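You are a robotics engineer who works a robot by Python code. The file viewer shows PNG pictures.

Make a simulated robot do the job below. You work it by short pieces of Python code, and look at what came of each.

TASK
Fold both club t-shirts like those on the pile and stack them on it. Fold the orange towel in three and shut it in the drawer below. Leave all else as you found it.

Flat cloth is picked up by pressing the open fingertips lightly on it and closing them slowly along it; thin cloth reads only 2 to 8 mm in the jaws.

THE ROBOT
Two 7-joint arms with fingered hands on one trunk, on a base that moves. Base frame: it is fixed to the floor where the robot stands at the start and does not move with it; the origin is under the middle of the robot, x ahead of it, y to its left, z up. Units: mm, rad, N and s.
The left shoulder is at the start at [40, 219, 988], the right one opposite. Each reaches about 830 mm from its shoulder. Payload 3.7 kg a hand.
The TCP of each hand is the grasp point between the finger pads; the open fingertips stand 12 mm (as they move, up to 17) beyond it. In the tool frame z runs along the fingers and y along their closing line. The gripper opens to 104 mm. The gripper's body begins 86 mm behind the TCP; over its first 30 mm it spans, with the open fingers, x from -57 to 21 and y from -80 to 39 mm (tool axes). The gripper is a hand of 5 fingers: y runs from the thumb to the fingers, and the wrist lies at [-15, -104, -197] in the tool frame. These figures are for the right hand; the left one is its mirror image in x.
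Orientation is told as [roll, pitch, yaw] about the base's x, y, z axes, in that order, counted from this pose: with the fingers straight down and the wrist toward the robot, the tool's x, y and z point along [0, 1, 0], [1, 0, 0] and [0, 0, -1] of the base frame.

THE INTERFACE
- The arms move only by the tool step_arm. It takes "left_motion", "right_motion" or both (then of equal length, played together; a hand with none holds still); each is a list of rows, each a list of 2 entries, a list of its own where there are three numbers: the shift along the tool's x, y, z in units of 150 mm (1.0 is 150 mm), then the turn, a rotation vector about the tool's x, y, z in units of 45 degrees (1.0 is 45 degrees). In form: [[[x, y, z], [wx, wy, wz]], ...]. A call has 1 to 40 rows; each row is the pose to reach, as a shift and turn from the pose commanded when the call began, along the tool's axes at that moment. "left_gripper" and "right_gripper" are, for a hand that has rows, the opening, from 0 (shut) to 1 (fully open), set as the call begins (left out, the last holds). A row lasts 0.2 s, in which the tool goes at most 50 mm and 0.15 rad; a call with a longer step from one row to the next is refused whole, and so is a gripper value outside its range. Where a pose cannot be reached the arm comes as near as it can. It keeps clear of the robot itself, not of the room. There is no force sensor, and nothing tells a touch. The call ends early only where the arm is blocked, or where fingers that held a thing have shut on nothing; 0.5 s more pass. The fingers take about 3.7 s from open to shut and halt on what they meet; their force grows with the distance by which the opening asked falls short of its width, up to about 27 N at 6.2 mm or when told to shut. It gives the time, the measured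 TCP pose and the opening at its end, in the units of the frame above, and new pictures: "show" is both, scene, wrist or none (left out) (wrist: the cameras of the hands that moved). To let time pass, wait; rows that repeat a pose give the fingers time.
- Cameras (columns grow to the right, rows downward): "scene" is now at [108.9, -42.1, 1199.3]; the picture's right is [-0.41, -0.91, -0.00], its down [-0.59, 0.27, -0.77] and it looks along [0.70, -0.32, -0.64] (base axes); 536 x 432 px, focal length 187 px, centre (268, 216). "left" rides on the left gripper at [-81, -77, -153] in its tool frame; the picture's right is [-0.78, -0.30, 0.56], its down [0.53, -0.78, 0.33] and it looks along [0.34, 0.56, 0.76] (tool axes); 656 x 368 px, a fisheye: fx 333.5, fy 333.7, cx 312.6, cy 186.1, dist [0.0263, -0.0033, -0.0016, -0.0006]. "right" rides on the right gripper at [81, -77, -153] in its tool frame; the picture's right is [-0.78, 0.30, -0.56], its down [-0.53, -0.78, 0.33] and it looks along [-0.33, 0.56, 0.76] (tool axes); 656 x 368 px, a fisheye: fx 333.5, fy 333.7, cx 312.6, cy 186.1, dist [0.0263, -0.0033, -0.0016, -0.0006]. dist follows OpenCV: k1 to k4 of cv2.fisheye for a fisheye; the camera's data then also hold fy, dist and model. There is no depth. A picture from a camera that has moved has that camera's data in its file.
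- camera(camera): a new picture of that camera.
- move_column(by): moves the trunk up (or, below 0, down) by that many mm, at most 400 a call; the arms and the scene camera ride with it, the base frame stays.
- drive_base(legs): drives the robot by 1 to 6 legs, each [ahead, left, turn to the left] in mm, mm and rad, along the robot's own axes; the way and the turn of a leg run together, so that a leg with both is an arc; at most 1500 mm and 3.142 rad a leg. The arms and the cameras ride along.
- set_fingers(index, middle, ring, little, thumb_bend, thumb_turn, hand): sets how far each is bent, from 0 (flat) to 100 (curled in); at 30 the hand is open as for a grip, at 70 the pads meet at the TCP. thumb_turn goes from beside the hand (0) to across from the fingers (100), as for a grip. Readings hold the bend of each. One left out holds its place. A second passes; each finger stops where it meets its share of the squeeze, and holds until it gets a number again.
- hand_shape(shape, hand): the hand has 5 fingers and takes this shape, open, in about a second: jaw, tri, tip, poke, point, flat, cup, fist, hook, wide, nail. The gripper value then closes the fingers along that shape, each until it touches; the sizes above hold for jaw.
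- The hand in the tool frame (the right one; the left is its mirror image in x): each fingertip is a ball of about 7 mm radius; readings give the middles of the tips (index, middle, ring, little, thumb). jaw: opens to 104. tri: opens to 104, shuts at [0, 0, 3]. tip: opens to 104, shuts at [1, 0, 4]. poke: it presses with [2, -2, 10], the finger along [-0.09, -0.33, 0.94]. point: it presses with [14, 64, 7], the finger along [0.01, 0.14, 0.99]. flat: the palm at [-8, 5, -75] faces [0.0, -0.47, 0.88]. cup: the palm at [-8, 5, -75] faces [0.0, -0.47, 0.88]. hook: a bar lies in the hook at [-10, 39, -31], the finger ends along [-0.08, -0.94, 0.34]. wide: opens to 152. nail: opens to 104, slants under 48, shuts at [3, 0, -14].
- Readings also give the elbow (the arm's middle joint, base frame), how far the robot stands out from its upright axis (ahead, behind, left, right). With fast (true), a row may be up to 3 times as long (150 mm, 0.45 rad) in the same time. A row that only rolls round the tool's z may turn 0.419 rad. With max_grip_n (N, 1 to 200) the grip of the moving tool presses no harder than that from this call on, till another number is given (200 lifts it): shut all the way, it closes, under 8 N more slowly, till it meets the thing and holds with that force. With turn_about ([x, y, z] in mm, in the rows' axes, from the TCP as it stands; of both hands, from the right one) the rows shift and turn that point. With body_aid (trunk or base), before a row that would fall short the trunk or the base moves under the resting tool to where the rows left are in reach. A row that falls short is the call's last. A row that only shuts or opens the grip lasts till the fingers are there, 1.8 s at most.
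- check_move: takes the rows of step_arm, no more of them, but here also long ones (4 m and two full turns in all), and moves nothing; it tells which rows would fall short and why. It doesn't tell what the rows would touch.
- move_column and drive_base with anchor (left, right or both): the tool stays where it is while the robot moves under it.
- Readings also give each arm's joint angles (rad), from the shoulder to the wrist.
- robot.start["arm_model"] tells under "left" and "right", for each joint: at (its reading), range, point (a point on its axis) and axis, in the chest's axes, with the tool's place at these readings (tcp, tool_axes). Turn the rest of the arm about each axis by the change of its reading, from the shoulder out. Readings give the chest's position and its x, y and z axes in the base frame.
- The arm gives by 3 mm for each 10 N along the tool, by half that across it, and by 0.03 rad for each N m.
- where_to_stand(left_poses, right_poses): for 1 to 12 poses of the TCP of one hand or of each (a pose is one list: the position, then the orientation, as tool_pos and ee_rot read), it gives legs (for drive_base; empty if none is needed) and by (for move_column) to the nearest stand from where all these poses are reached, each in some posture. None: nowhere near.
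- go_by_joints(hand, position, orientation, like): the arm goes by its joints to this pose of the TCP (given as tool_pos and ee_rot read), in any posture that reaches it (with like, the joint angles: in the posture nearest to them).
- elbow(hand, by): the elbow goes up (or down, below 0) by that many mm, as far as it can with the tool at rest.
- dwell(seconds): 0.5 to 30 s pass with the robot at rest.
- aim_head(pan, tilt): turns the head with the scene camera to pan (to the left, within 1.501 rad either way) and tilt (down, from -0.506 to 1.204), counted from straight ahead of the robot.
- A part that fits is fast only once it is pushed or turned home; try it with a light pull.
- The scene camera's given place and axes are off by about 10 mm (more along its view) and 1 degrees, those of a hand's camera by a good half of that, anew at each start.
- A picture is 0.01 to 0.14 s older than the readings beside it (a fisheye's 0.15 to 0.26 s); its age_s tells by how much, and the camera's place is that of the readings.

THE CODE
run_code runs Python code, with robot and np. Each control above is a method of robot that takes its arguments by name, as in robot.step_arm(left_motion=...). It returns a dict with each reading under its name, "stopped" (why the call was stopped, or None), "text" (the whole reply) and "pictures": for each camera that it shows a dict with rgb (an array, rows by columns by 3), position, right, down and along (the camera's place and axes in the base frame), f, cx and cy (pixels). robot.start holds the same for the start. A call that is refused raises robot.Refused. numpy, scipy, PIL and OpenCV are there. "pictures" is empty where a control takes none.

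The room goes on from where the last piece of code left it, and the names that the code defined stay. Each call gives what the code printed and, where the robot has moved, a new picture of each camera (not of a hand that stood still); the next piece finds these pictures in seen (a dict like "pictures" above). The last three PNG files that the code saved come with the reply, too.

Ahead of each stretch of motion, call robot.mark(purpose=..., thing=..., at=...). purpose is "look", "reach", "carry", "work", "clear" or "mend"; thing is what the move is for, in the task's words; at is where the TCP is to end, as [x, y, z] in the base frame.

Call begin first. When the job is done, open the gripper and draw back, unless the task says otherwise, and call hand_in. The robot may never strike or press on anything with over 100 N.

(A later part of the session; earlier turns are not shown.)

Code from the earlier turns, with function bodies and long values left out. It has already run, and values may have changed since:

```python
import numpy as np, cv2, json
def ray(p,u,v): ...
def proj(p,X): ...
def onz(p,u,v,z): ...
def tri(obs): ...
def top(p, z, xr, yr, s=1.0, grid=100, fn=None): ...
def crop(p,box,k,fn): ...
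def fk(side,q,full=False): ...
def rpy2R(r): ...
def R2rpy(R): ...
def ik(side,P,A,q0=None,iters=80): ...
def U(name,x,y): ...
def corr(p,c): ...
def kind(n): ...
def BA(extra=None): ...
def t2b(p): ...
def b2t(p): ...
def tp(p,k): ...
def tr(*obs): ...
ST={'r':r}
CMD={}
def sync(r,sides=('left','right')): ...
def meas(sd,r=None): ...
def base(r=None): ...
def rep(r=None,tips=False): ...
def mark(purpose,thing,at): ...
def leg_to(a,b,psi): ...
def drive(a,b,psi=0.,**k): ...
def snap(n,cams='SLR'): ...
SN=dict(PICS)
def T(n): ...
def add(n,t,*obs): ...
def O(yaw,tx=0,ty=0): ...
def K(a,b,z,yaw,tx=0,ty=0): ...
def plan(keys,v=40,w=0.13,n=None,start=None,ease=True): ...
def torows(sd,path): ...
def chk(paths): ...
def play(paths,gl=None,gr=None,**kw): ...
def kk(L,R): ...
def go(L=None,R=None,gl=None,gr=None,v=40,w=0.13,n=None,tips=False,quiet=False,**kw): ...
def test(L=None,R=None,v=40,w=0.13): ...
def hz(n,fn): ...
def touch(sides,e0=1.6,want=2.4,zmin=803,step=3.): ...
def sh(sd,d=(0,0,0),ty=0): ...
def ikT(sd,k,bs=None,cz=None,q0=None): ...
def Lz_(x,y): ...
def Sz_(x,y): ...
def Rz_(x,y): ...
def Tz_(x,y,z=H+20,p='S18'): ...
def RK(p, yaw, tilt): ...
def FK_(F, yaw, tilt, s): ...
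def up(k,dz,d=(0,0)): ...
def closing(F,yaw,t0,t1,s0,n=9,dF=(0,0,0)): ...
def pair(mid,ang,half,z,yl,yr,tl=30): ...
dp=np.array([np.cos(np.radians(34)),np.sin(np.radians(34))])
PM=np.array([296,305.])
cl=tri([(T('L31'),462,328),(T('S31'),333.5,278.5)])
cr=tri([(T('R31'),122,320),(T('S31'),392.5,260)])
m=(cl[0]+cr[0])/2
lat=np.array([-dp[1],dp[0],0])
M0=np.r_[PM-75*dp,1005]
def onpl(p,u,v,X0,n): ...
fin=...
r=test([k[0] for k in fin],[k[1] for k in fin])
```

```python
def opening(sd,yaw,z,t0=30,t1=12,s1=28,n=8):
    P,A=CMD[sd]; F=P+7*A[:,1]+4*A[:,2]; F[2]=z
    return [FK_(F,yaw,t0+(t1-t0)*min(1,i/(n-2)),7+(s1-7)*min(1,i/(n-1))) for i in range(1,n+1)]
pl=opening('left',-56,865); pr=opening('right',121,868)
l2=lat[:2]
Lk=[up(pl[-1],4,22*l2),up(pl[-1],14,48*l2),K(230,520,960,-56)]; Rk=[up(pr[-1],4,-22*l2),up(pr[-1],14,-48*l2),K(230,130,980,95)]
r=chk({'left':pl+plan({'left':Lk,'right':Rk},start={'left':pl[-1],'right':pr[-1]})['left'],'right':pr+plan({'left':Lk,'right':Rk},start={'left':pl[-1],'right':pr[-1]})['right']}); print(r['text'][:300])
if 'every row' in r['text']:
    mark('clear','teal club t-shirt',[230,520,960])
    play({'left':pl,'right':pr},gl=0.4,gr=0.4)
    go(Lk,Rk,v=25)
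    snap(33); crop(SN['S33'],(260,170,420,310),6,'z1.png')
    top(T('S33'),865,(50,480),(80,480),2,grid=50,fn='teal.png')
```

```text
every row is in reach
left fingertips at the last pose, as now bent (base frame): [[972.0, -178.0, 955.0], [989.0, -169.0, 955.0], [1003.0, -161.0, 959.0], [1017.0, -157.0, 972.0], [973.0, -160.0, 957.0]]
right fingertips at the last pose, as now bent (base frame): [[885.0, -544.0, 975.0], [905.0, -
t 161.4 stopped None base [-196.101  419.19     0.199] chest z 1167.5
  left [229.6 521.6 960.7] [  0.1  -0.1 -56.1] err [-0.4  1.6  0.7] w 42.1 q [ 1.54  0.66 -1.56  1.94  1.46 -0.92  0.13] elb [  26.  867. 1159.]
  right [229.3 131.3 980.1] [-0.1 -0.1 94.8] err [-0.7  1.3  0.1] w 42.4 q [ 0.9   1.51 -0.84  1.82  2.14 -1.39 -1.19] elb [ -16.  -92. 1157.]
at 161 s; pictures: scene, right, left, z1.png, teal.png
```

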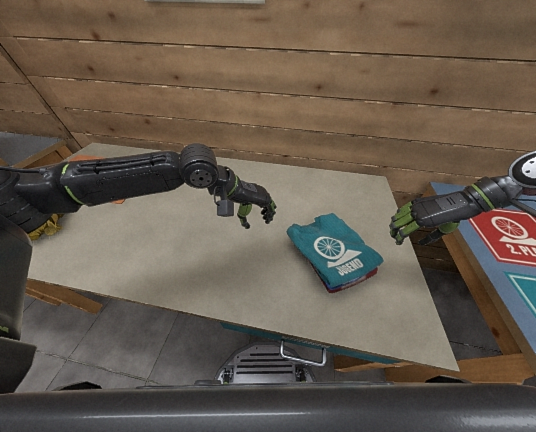

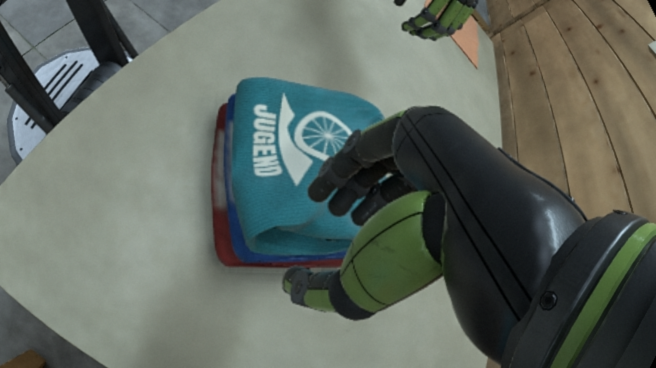

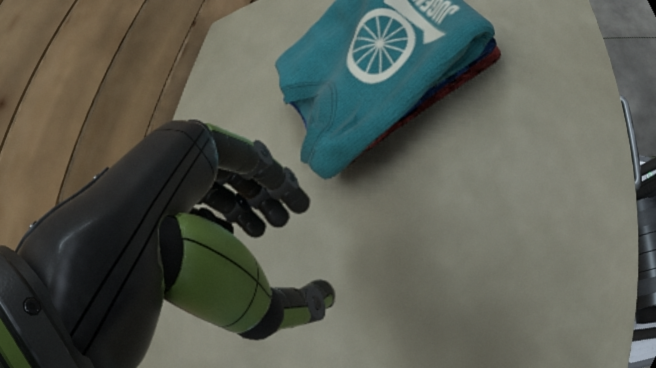

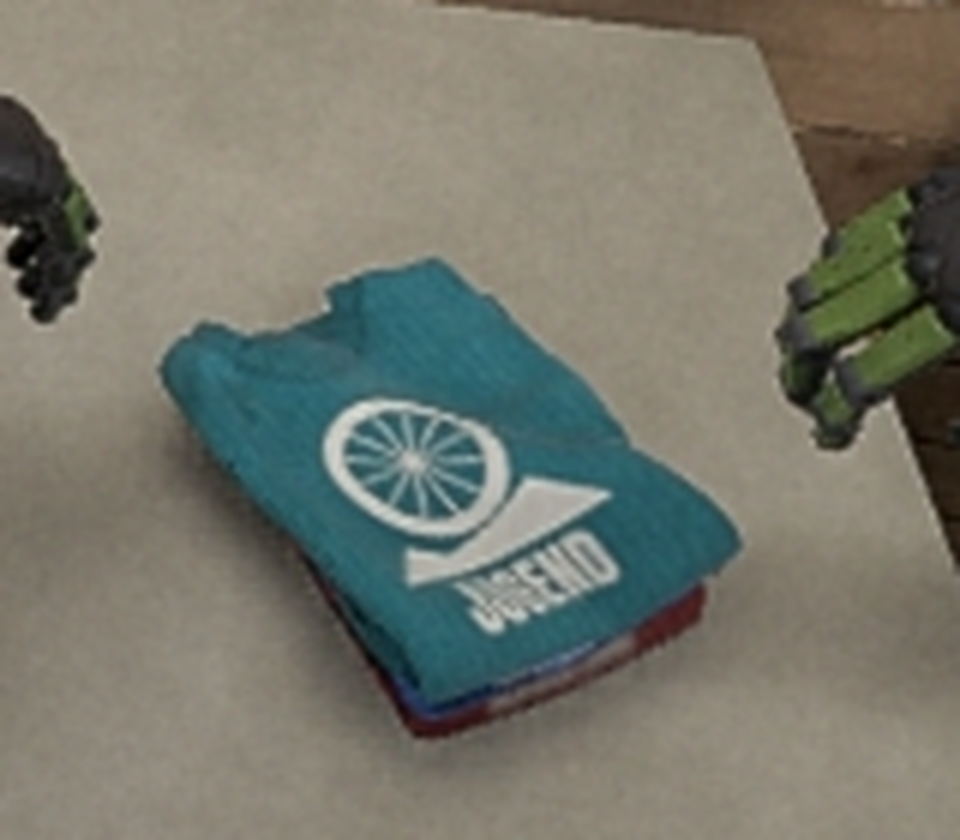

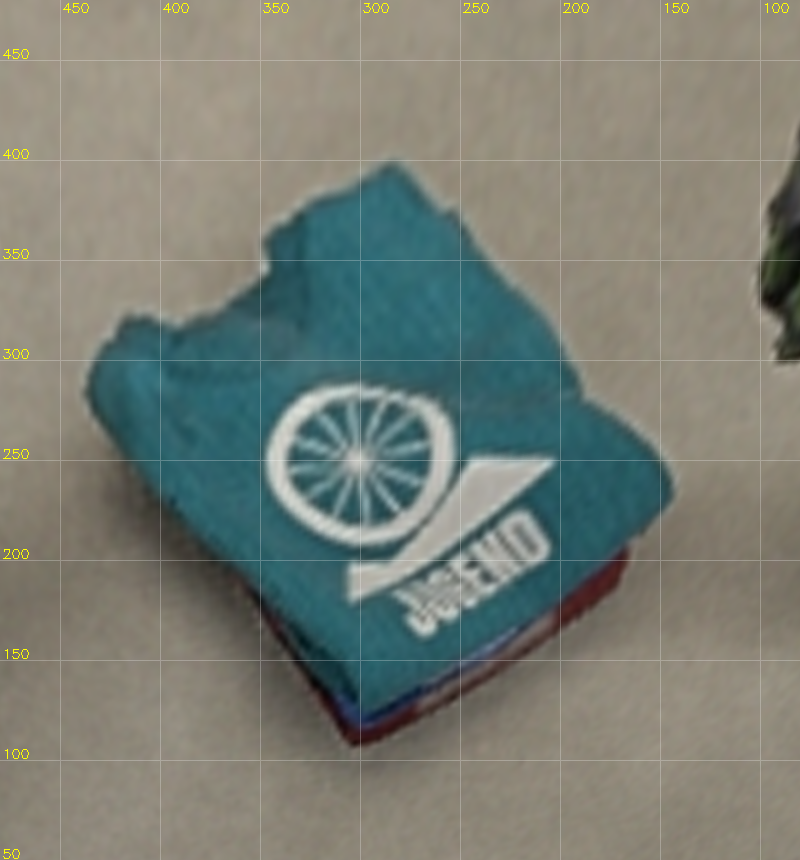

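```python
mark('reach','yellow club t-shirt',[160,1270,960])
drive(-260,1230,0.0)
snap(34); crop(SN['S34'],(120,140,320,300),6,'z1.png'); crop(SN['L34'],(0,0,656,368),2,'z2.png'); crop(SN['R34'],(0,0,656,368),2,'z3.png')
```

```text
t 165.9 stopped None base [-259.206 1223.968    0.003] chest z 1167.5
  left [ 177.8 1241.6  960.7] [  0.2  -0.1 -67. ] err [0. 0. 0.] w 42.1 q [ 1.54  0.66 -1.56  1.94  1.46 -0.93  0.13] elb [  44. 1621. 1159.]
  right [103.9 858.3 979.7] [ 0.  -0.1 83.9] err [0. 0. 0.] w 42.4 q [ 0.9   1.51 -0.84  1.82  2.15 -1.39 -1.2 ] elb [-179.  687. 1157.]
at 166 s; pictures: scene, right, left, z1.png, z2.png, z3.png
```

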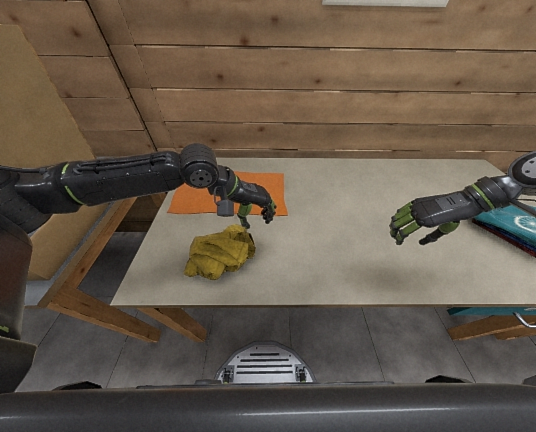

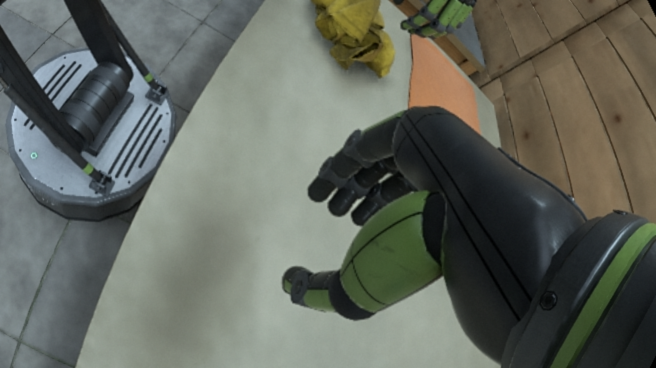

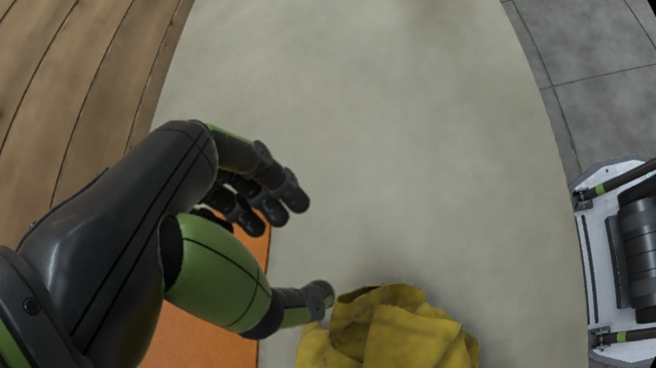

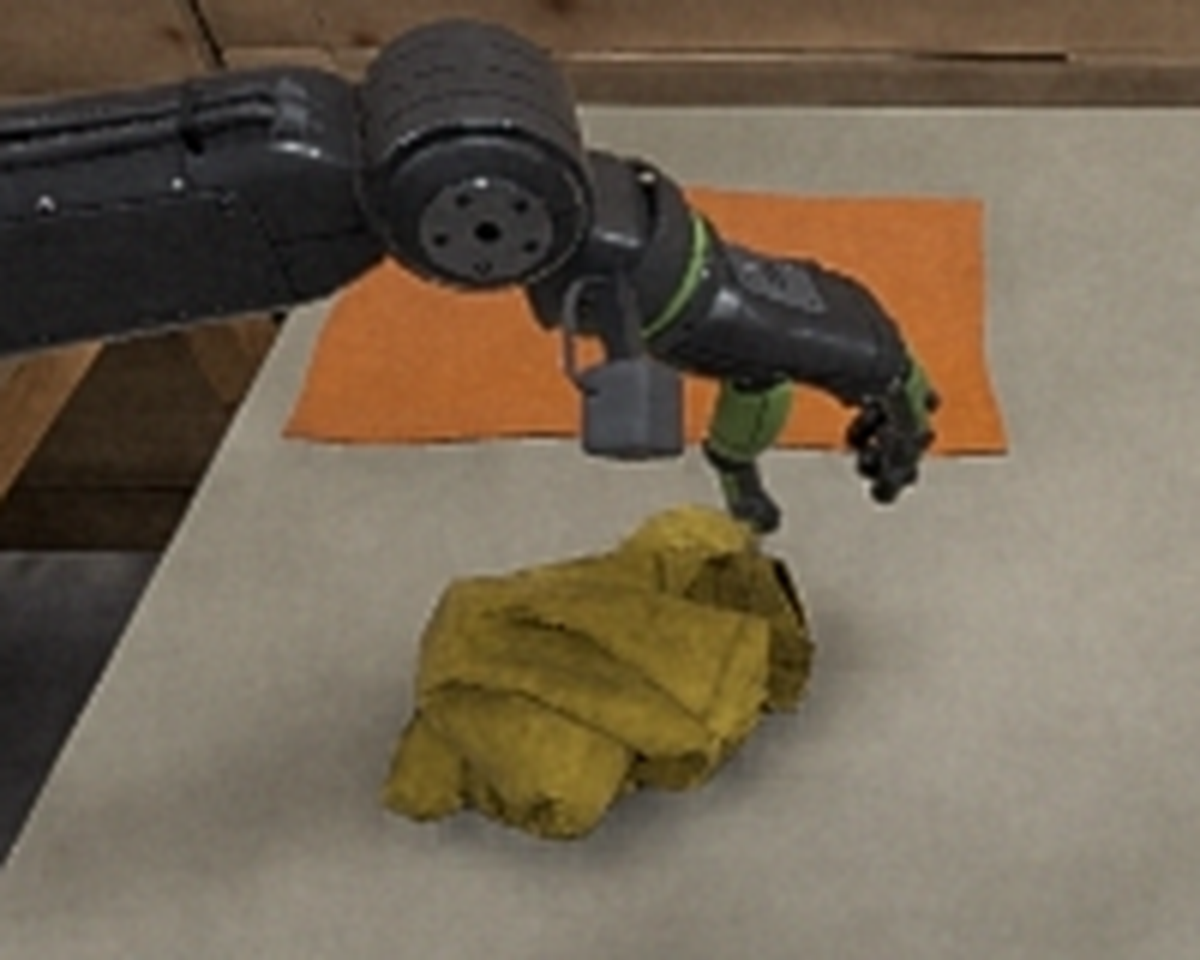

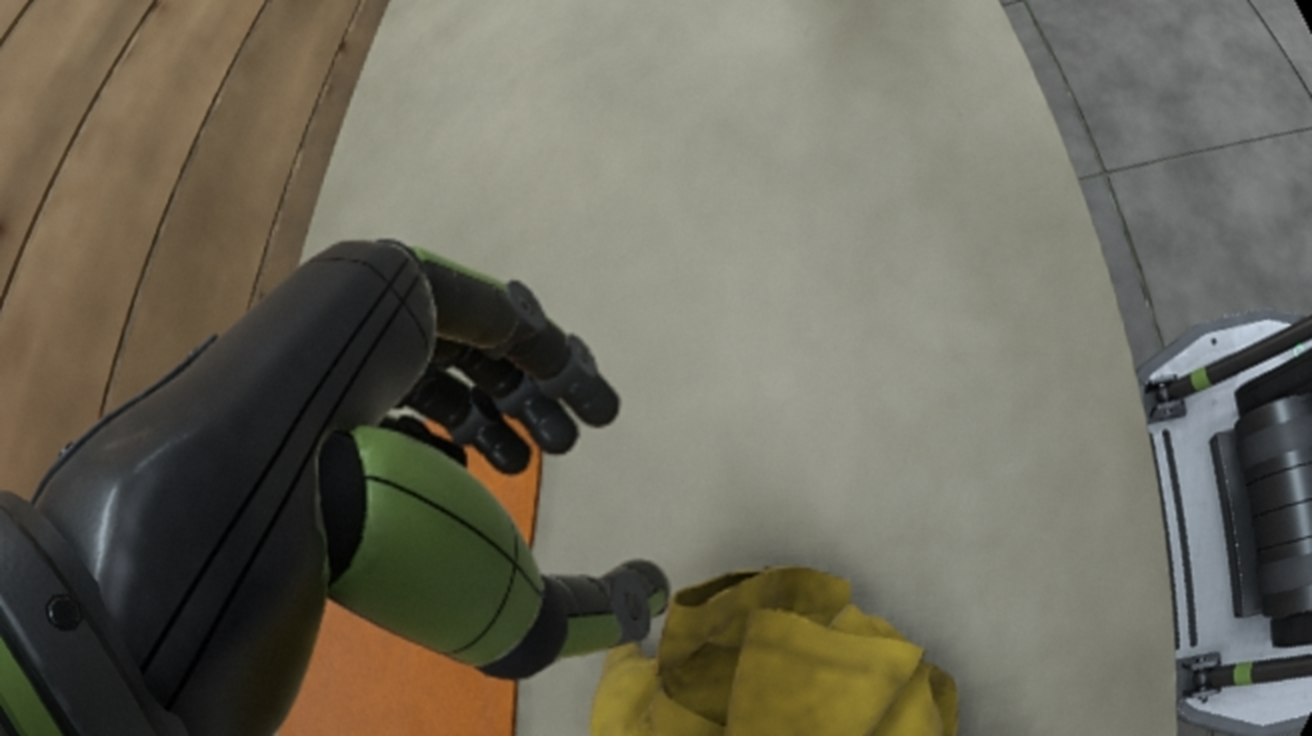

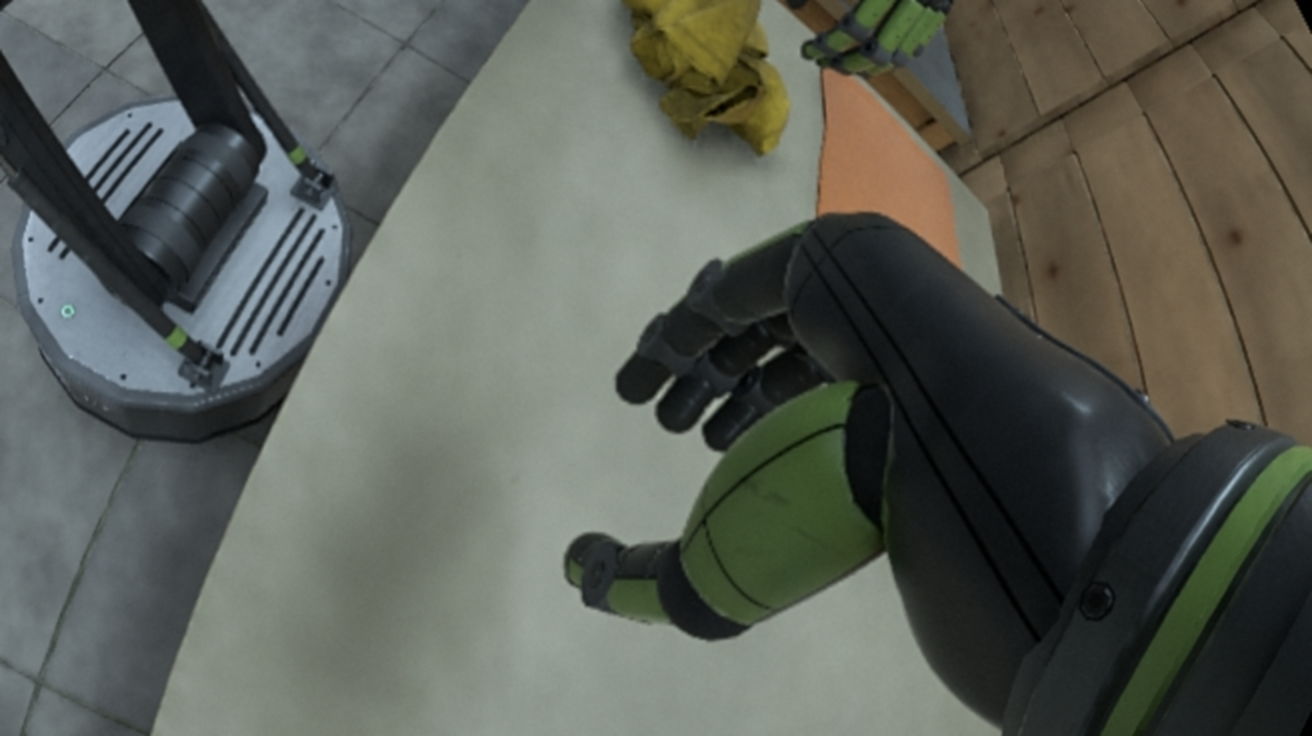

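```python
mark('reach','yellow club t-shirt',[235,1410,955])
go(L=[K(235,1410,955,-67)],R=[K(200,1120,960,67)])
snap(35); crop(SN['L35'],(300,20,656,368),4,'z2.png'); crop(SN['R35'],(100,0,460,200),4,'z3.png')
top(T('S35'),850,(0,400),(1150,1550),2.5,grid=50,fn='z1.png');
```

```text
t 168.8 stopped None base [-259.228 1224.066    0.003] chest z 1167.4
  left [ 235.8 1411.1  954.2] [  0.1  -0.3 -67. ] err [ 0.8  1.1 -0.8] w 42.1 q [ 1.46  0.97 -1.46  1.71  1.82 -1.01 -0.53] elb [ -27. 1694. 1148.]
  right [ 200.3 1120.4  960.3] [ 0.   0.3 67.1] err [0.3 0.4 0.3] w 42.4 q [ 1.13  0.78 -1.02  1.9   1.44 -1.24 -0.17] elb [   4.  793. 1076.]
at 169 s; pictures: scene, right, left, z2.png, z3.png, z1.png
```

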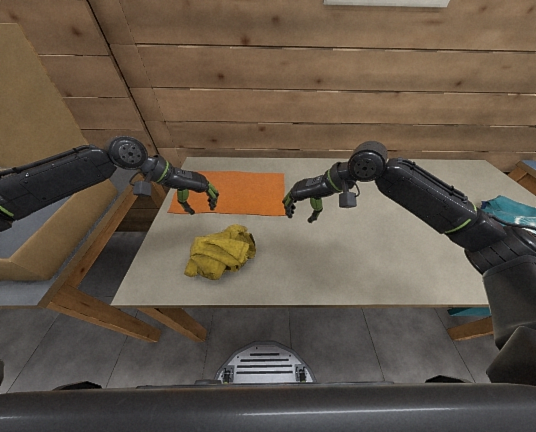

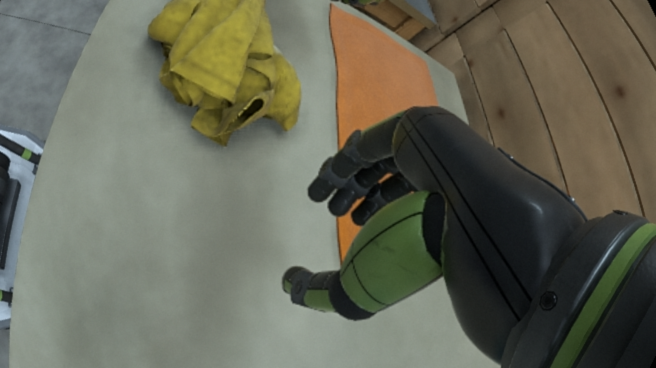

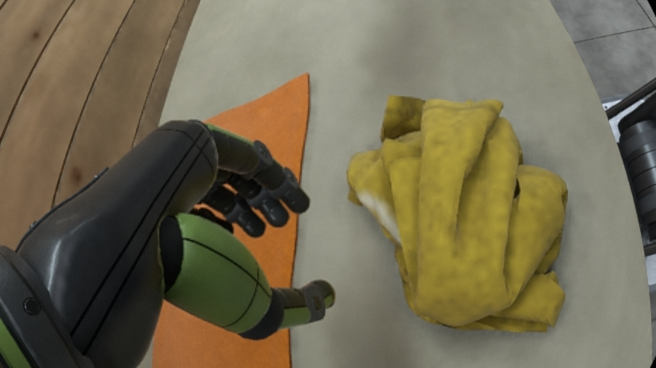

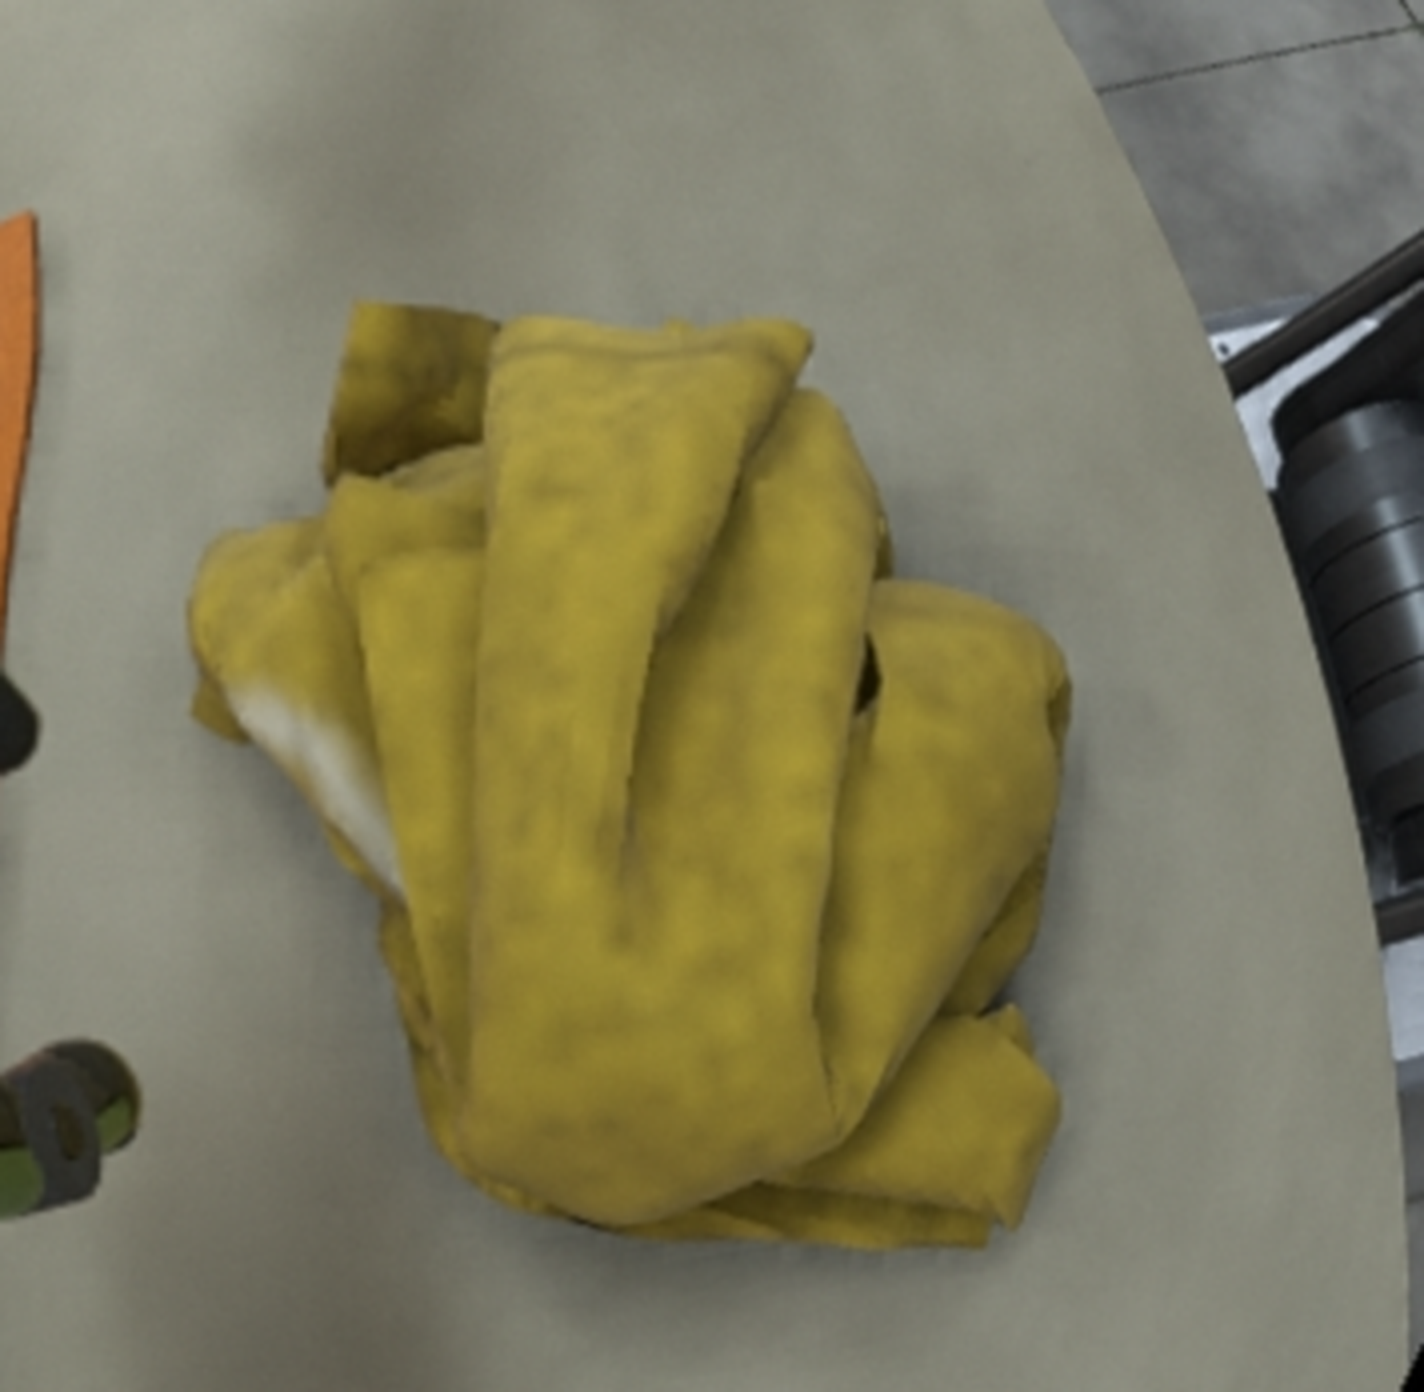

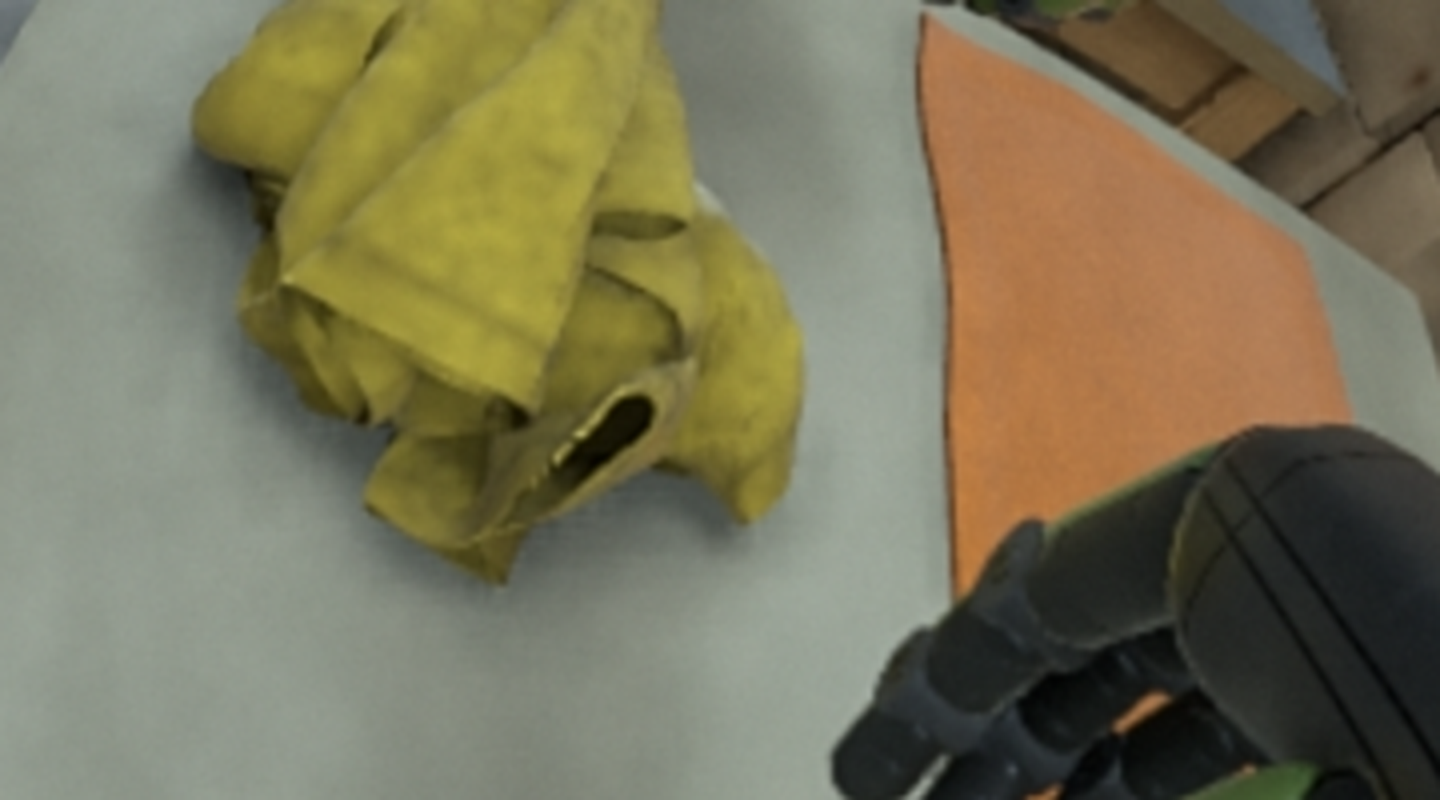

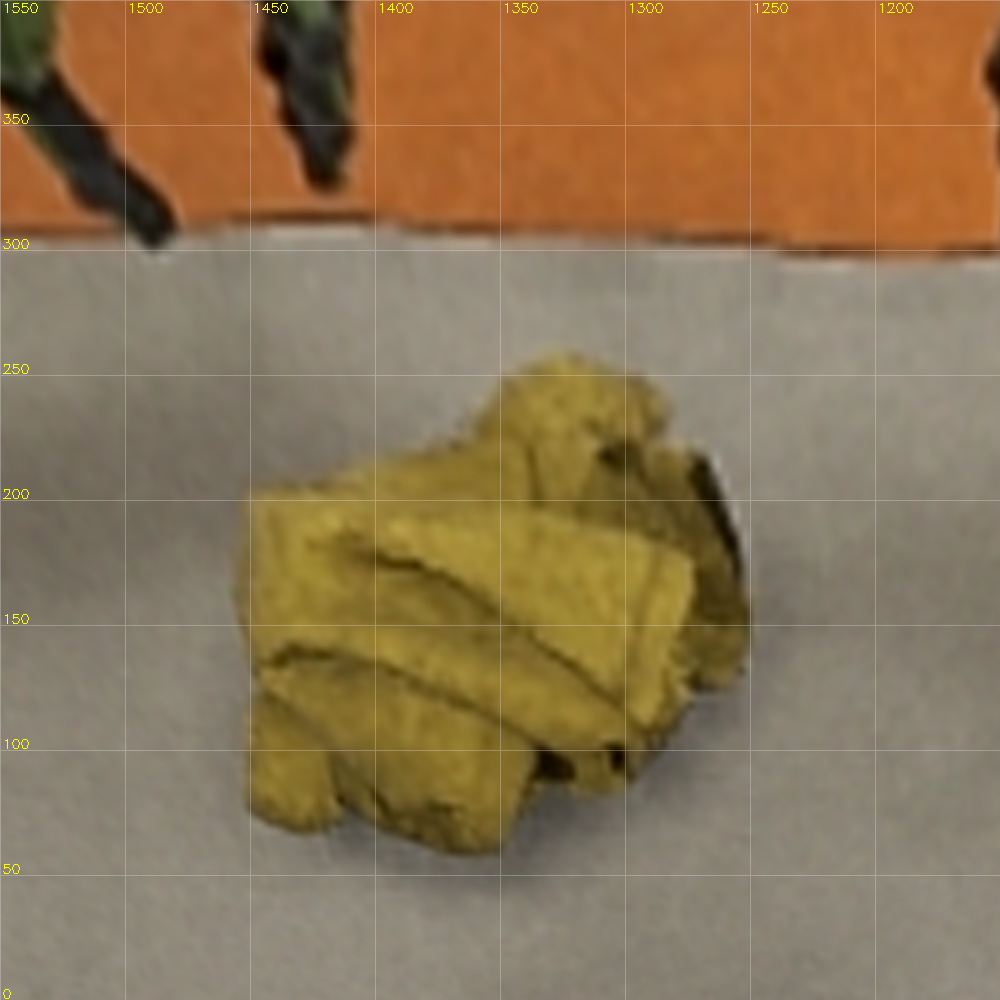

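```python
def Lz_(x,y): return (T('L35'),300+(x+.5)/4-.5,20+(y+.5)/4-.5)
def Rz_(x,y): return (T('R35'),100+(x+.5)/4-.5,(y+.5)/4-.5)
def Sz_(x,y): return (T('S34'),120+(x+.5)/6-.5,140+(y+.5)/6-.5)
print('sharp corner',tri([Lz_(812,338),Rz_(283,280),Sz_(715,745),(T('L34'),461,325)]))
print('other corner',tri([Lz_(505,322),Rz_(535,412),Sz_(768,620),(T('L34'),378,305)]))
print('standing piece top',tri([Rz_(690,362),(T('L34'),336,298),Sz_(778,558)]))
print('standing piece near',tri([Rz_(365,505),(T('L34'),425,291),Sz_(797,712)]))
print('pleat end',tri([Lz_(655,630),Sz_(590,648)]))
```

```text
sharp corner (array([ 111.3, 1291.7,  845.6]), [3.4, 1.6, 5.6, 2.9])
other corner (array([ 177.8, 1271.3,  852.6]), [1.9, 1.7, 2.7, 0.5])
standing piece top (array([ 197.1, 1267.4,  887.6]), [4.3, 0.9, 4.1])
standing piece near (array([ 149.9, 1259.6,  804.5]), [1.3, 2.4, 1.3])
pleat end (array([ 152.2, 1358.5,  870.4]), [4.1, 4.1])
at 169 s; pictures: none, as the robot has not moved
```

```python
Lk=[K(135,1320,915,-30),K(124,1303,885,-22),K(124,1303,851,-22)]
r=test(Lk)
if 'every row' in r['text']:
    mark('reach','yellow club t-shirt',[124,1303,851])
    go(Lk,v=28,gl=0.42)
    snap(36)
    go([sh('left',(0,0,-2))],gl=0,n=8,tips=True)
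    mark('carry','yellow club t-shirt',[140,1280,960])
    go([K(140,1280,960,-30)],v=25,tips=True)
    snap(37)
```

```text
every row is in reach
left fingertips at the last pose, as now bent (base frame): [[1066.0, 594.0, 847.0], [1076.0, 608.0, 847.0], [1085.0, 621.0, 851.0], [1096.0, 632.0, 864.0], [1023.0, 632.0, 848.0]]
t 171.2 stopped None base [-259.228 1224.066    0.003] chest z 1167.8
  left [ 124.  1303.1  851.1] [  0.1   0.2 -22. ] err [-0.   0.1  0.1] w 43.4 q [ 1.23  0.76 -1.68  2.29  0.53 -1.26  1.3 ] elb [   9. 1647. 1084.]
  right [ 200.  1120.2  960.4] [ 0.   0.3 67.2] err [0.  0.2 0.4] w 42.4 q [ 1.13  0.78 -1.02  1.9   1.44 -1.24 -0.17] elb [   4.  793. 1076.]
t 175.7 stopped None base [-259.228 1224.066    0.003] chest z 1167.8
  left [ 123.7 1302.8  849.3] [  0.1   0.3 -22.1] err [-0.3 -0.2  0.3] w 0.0 q [ 1.23  0.76 -1.68  2.29  0.53 -1.26  1.3 ] elb [   8. 1646. 1083.]
     tips [[-7.1, 5.0, 5.0], [6.9, 2.8, 5.1], [28.3, -0.5, 1.6], [43.7, 1.7, -12.5], [-1.5, -10.0, 3.9]] [68.0, 70.0, 72.0, 72.0, 70.0, 100.0]
  right [ 200.2 1120.1  960.3] [ 0.   0.3 67.2] err [0.2 0.1 0.3] w 42.4 q [ 1.13  0.78 -1.02  1.9   1.44 -1.24 -0.17] elb [   4.  793. 1076.]
     tips [[5.4, 28.6, 3.9], [-11.1, 27.4, 4.3], [-26.9, 28.0, 0.9], [-43.3, 31.6, -12.7], [-0.1, -29.0, 3.3]] [54.0, 54.0, 54.0, 54.0, 53.0, 100.0]
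t 177.4 stopped None base [-259.228 1224.066    0.003] chest z 1167.8
  left [ 140.2 1280.1  959.9] [  0.2   0.1 -29.8] err [ 0.2  0.1 -0.1] w 0.0 q [ 1.5   0.72 -1.53  2.29  0.95 -1.29  1.11] elb [  31. 1637. 1150.]
     tips [[-7.1, 5.0, 5.0], [6.9, 2.8, 5.1], [28.3, -0.5, 1.6], [43.7, 1.7, -12.5], [-1.5, -10.0, 3.9]] [68.0, 70.0, 72.0, 72.0, 70.0, 100.0]
  right [ 200.2 1120.   960.3] [ 0.   0.3 67.2] err [ 0.2 -0.   0.3] w 42.4 q [ 1.13  0.78 -1.02  1.9   1.44 -1.24 -0.17] elb [   4.  793. 1076.]
     tips [[5.4, 28.6, 3.9], [-11.1, 27.4, 4.3], [-26.9, 28.0, 0.9], [-43.3, 31.6, -12.7], [-0.1, -29.0, 3.3]] [54.0, 54.0, 54.0, 54.0, 53.0, 100.0]
at 178 s; pictures: scene, left
```

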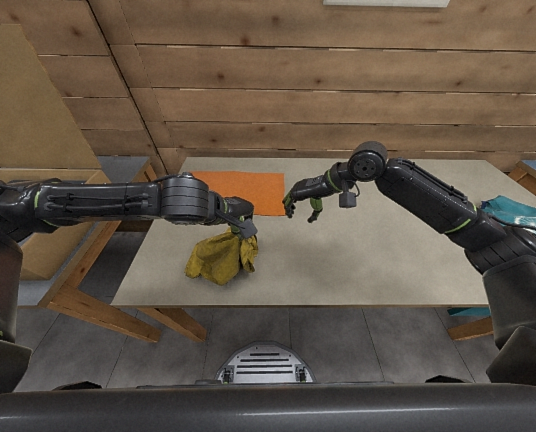

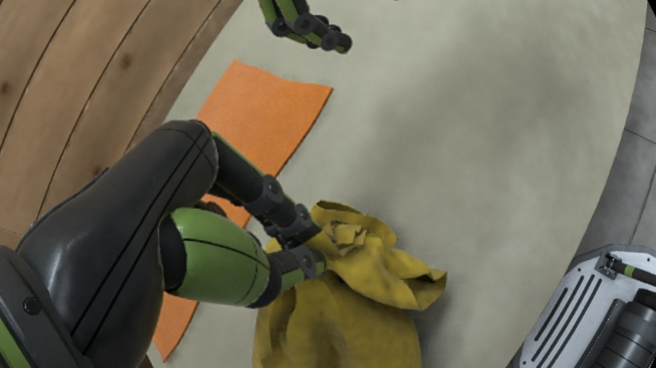

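```python
Lk=[RK([170,1320,1120],-50,15),RK([190,1310,1300],-65,35),RK([200,1290,1440],-70,45)]
Rk=[RK([195,1070,1020],70,15),RK([190,1030,1120],70,40),RK([190,1020,1230],72,55)]
r=test(Lk,Rk)
if 'every row' in r['text']:
    mark('carry','yellow club t-shirt',Lk[-1][0])
    go(Lk,Rk,v=35)
    r=robot.aim_head(pan=0.0,tilt=0.45); ST['r']=r
    snap(38); crop(SN['S38'],(150,60,350,400),4,'z1.png')
```

```text
every row is in reach
left fingertips at the last pose, as now bent (base frame): [[1111.0, 578.0, 1440.0], [1125.0, 582.0, 1438.0], [1145.0, 589.0, 1439.0], [1159.0, 599.0, 1450.0], [1115.0, 590.0, 1430.0]]
right fingertips at the last pose, as now bent (base frame): [[1053.0, 345.0, 1251.0], [1067.0, 336.0, 1251.0], [1079.0, 325.0, 1253.0], [1089.0, 310.0, 1263.0], [1041.0, 313.0, 1205.0]]
t 182.8 stopped None base [-259.228 1224.066    0.003] chest z 1168.0
  left [ 200.  1291.5 1439.7] [  0.1 -44.8 -70.2] err [-0.   1.5 -0.3] w 0.0 q [ 1.94  0.67 -0.9   1.38  2.13 -1.09 -0.21] elb [  18. 1626. 1273.]
  right [ 189.3 1021.2 1229.9] [  0.2 -54.7  71.8] err [-0.7  1.2 -0.1] w 42.4 q [ 0.88  1.12 -0.33  1.8   2.47 -0.96 -0.8 ] elb [ -91.  721. 1091.]
at 184 s; pictures: scene, right, left, z1.png
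```

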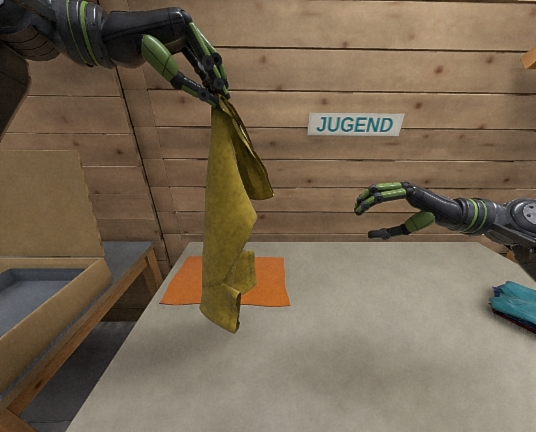

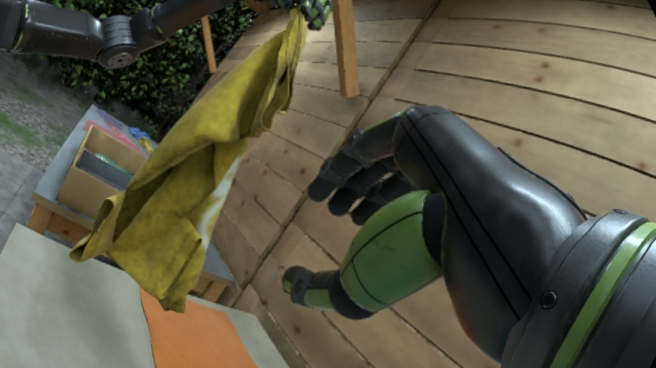

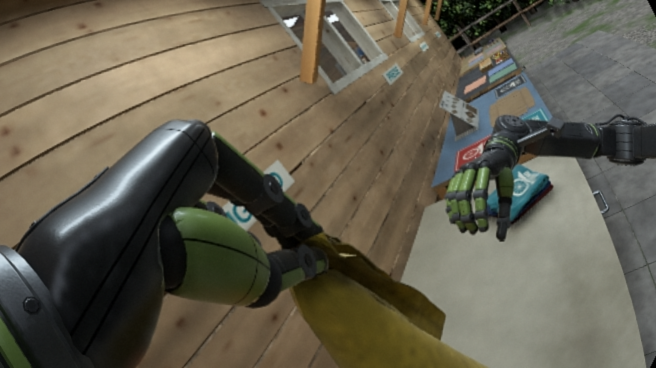

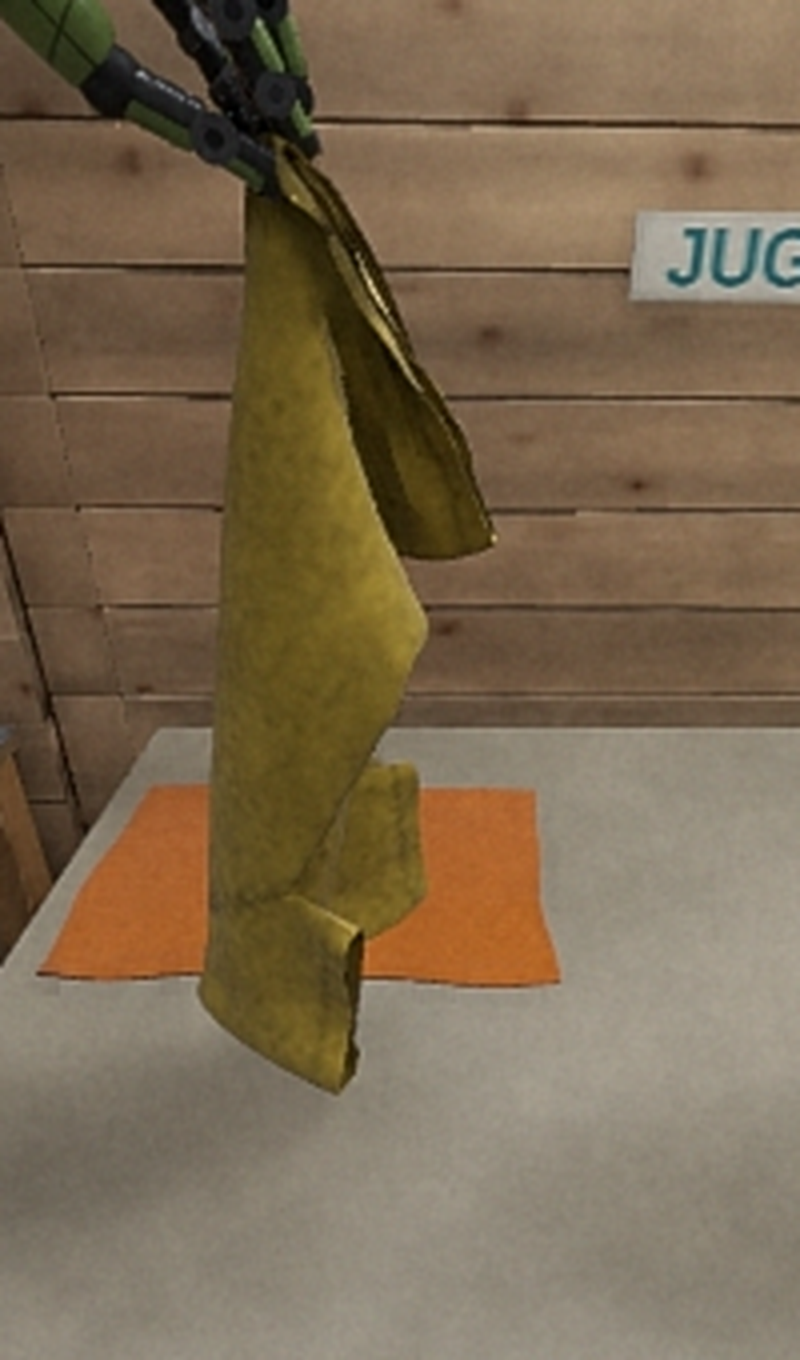

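```python
crop(SN['R38'],(50,0,350,330),4,'z2.png'); crop(SN['L38'],(280,210,500,368),6,'z3.png'); crop(SN['R38'],(190,0,330,190),7,'z1.png')
```

```text
at 184 s; pictures: z2.png, z3.png, z1.png
```

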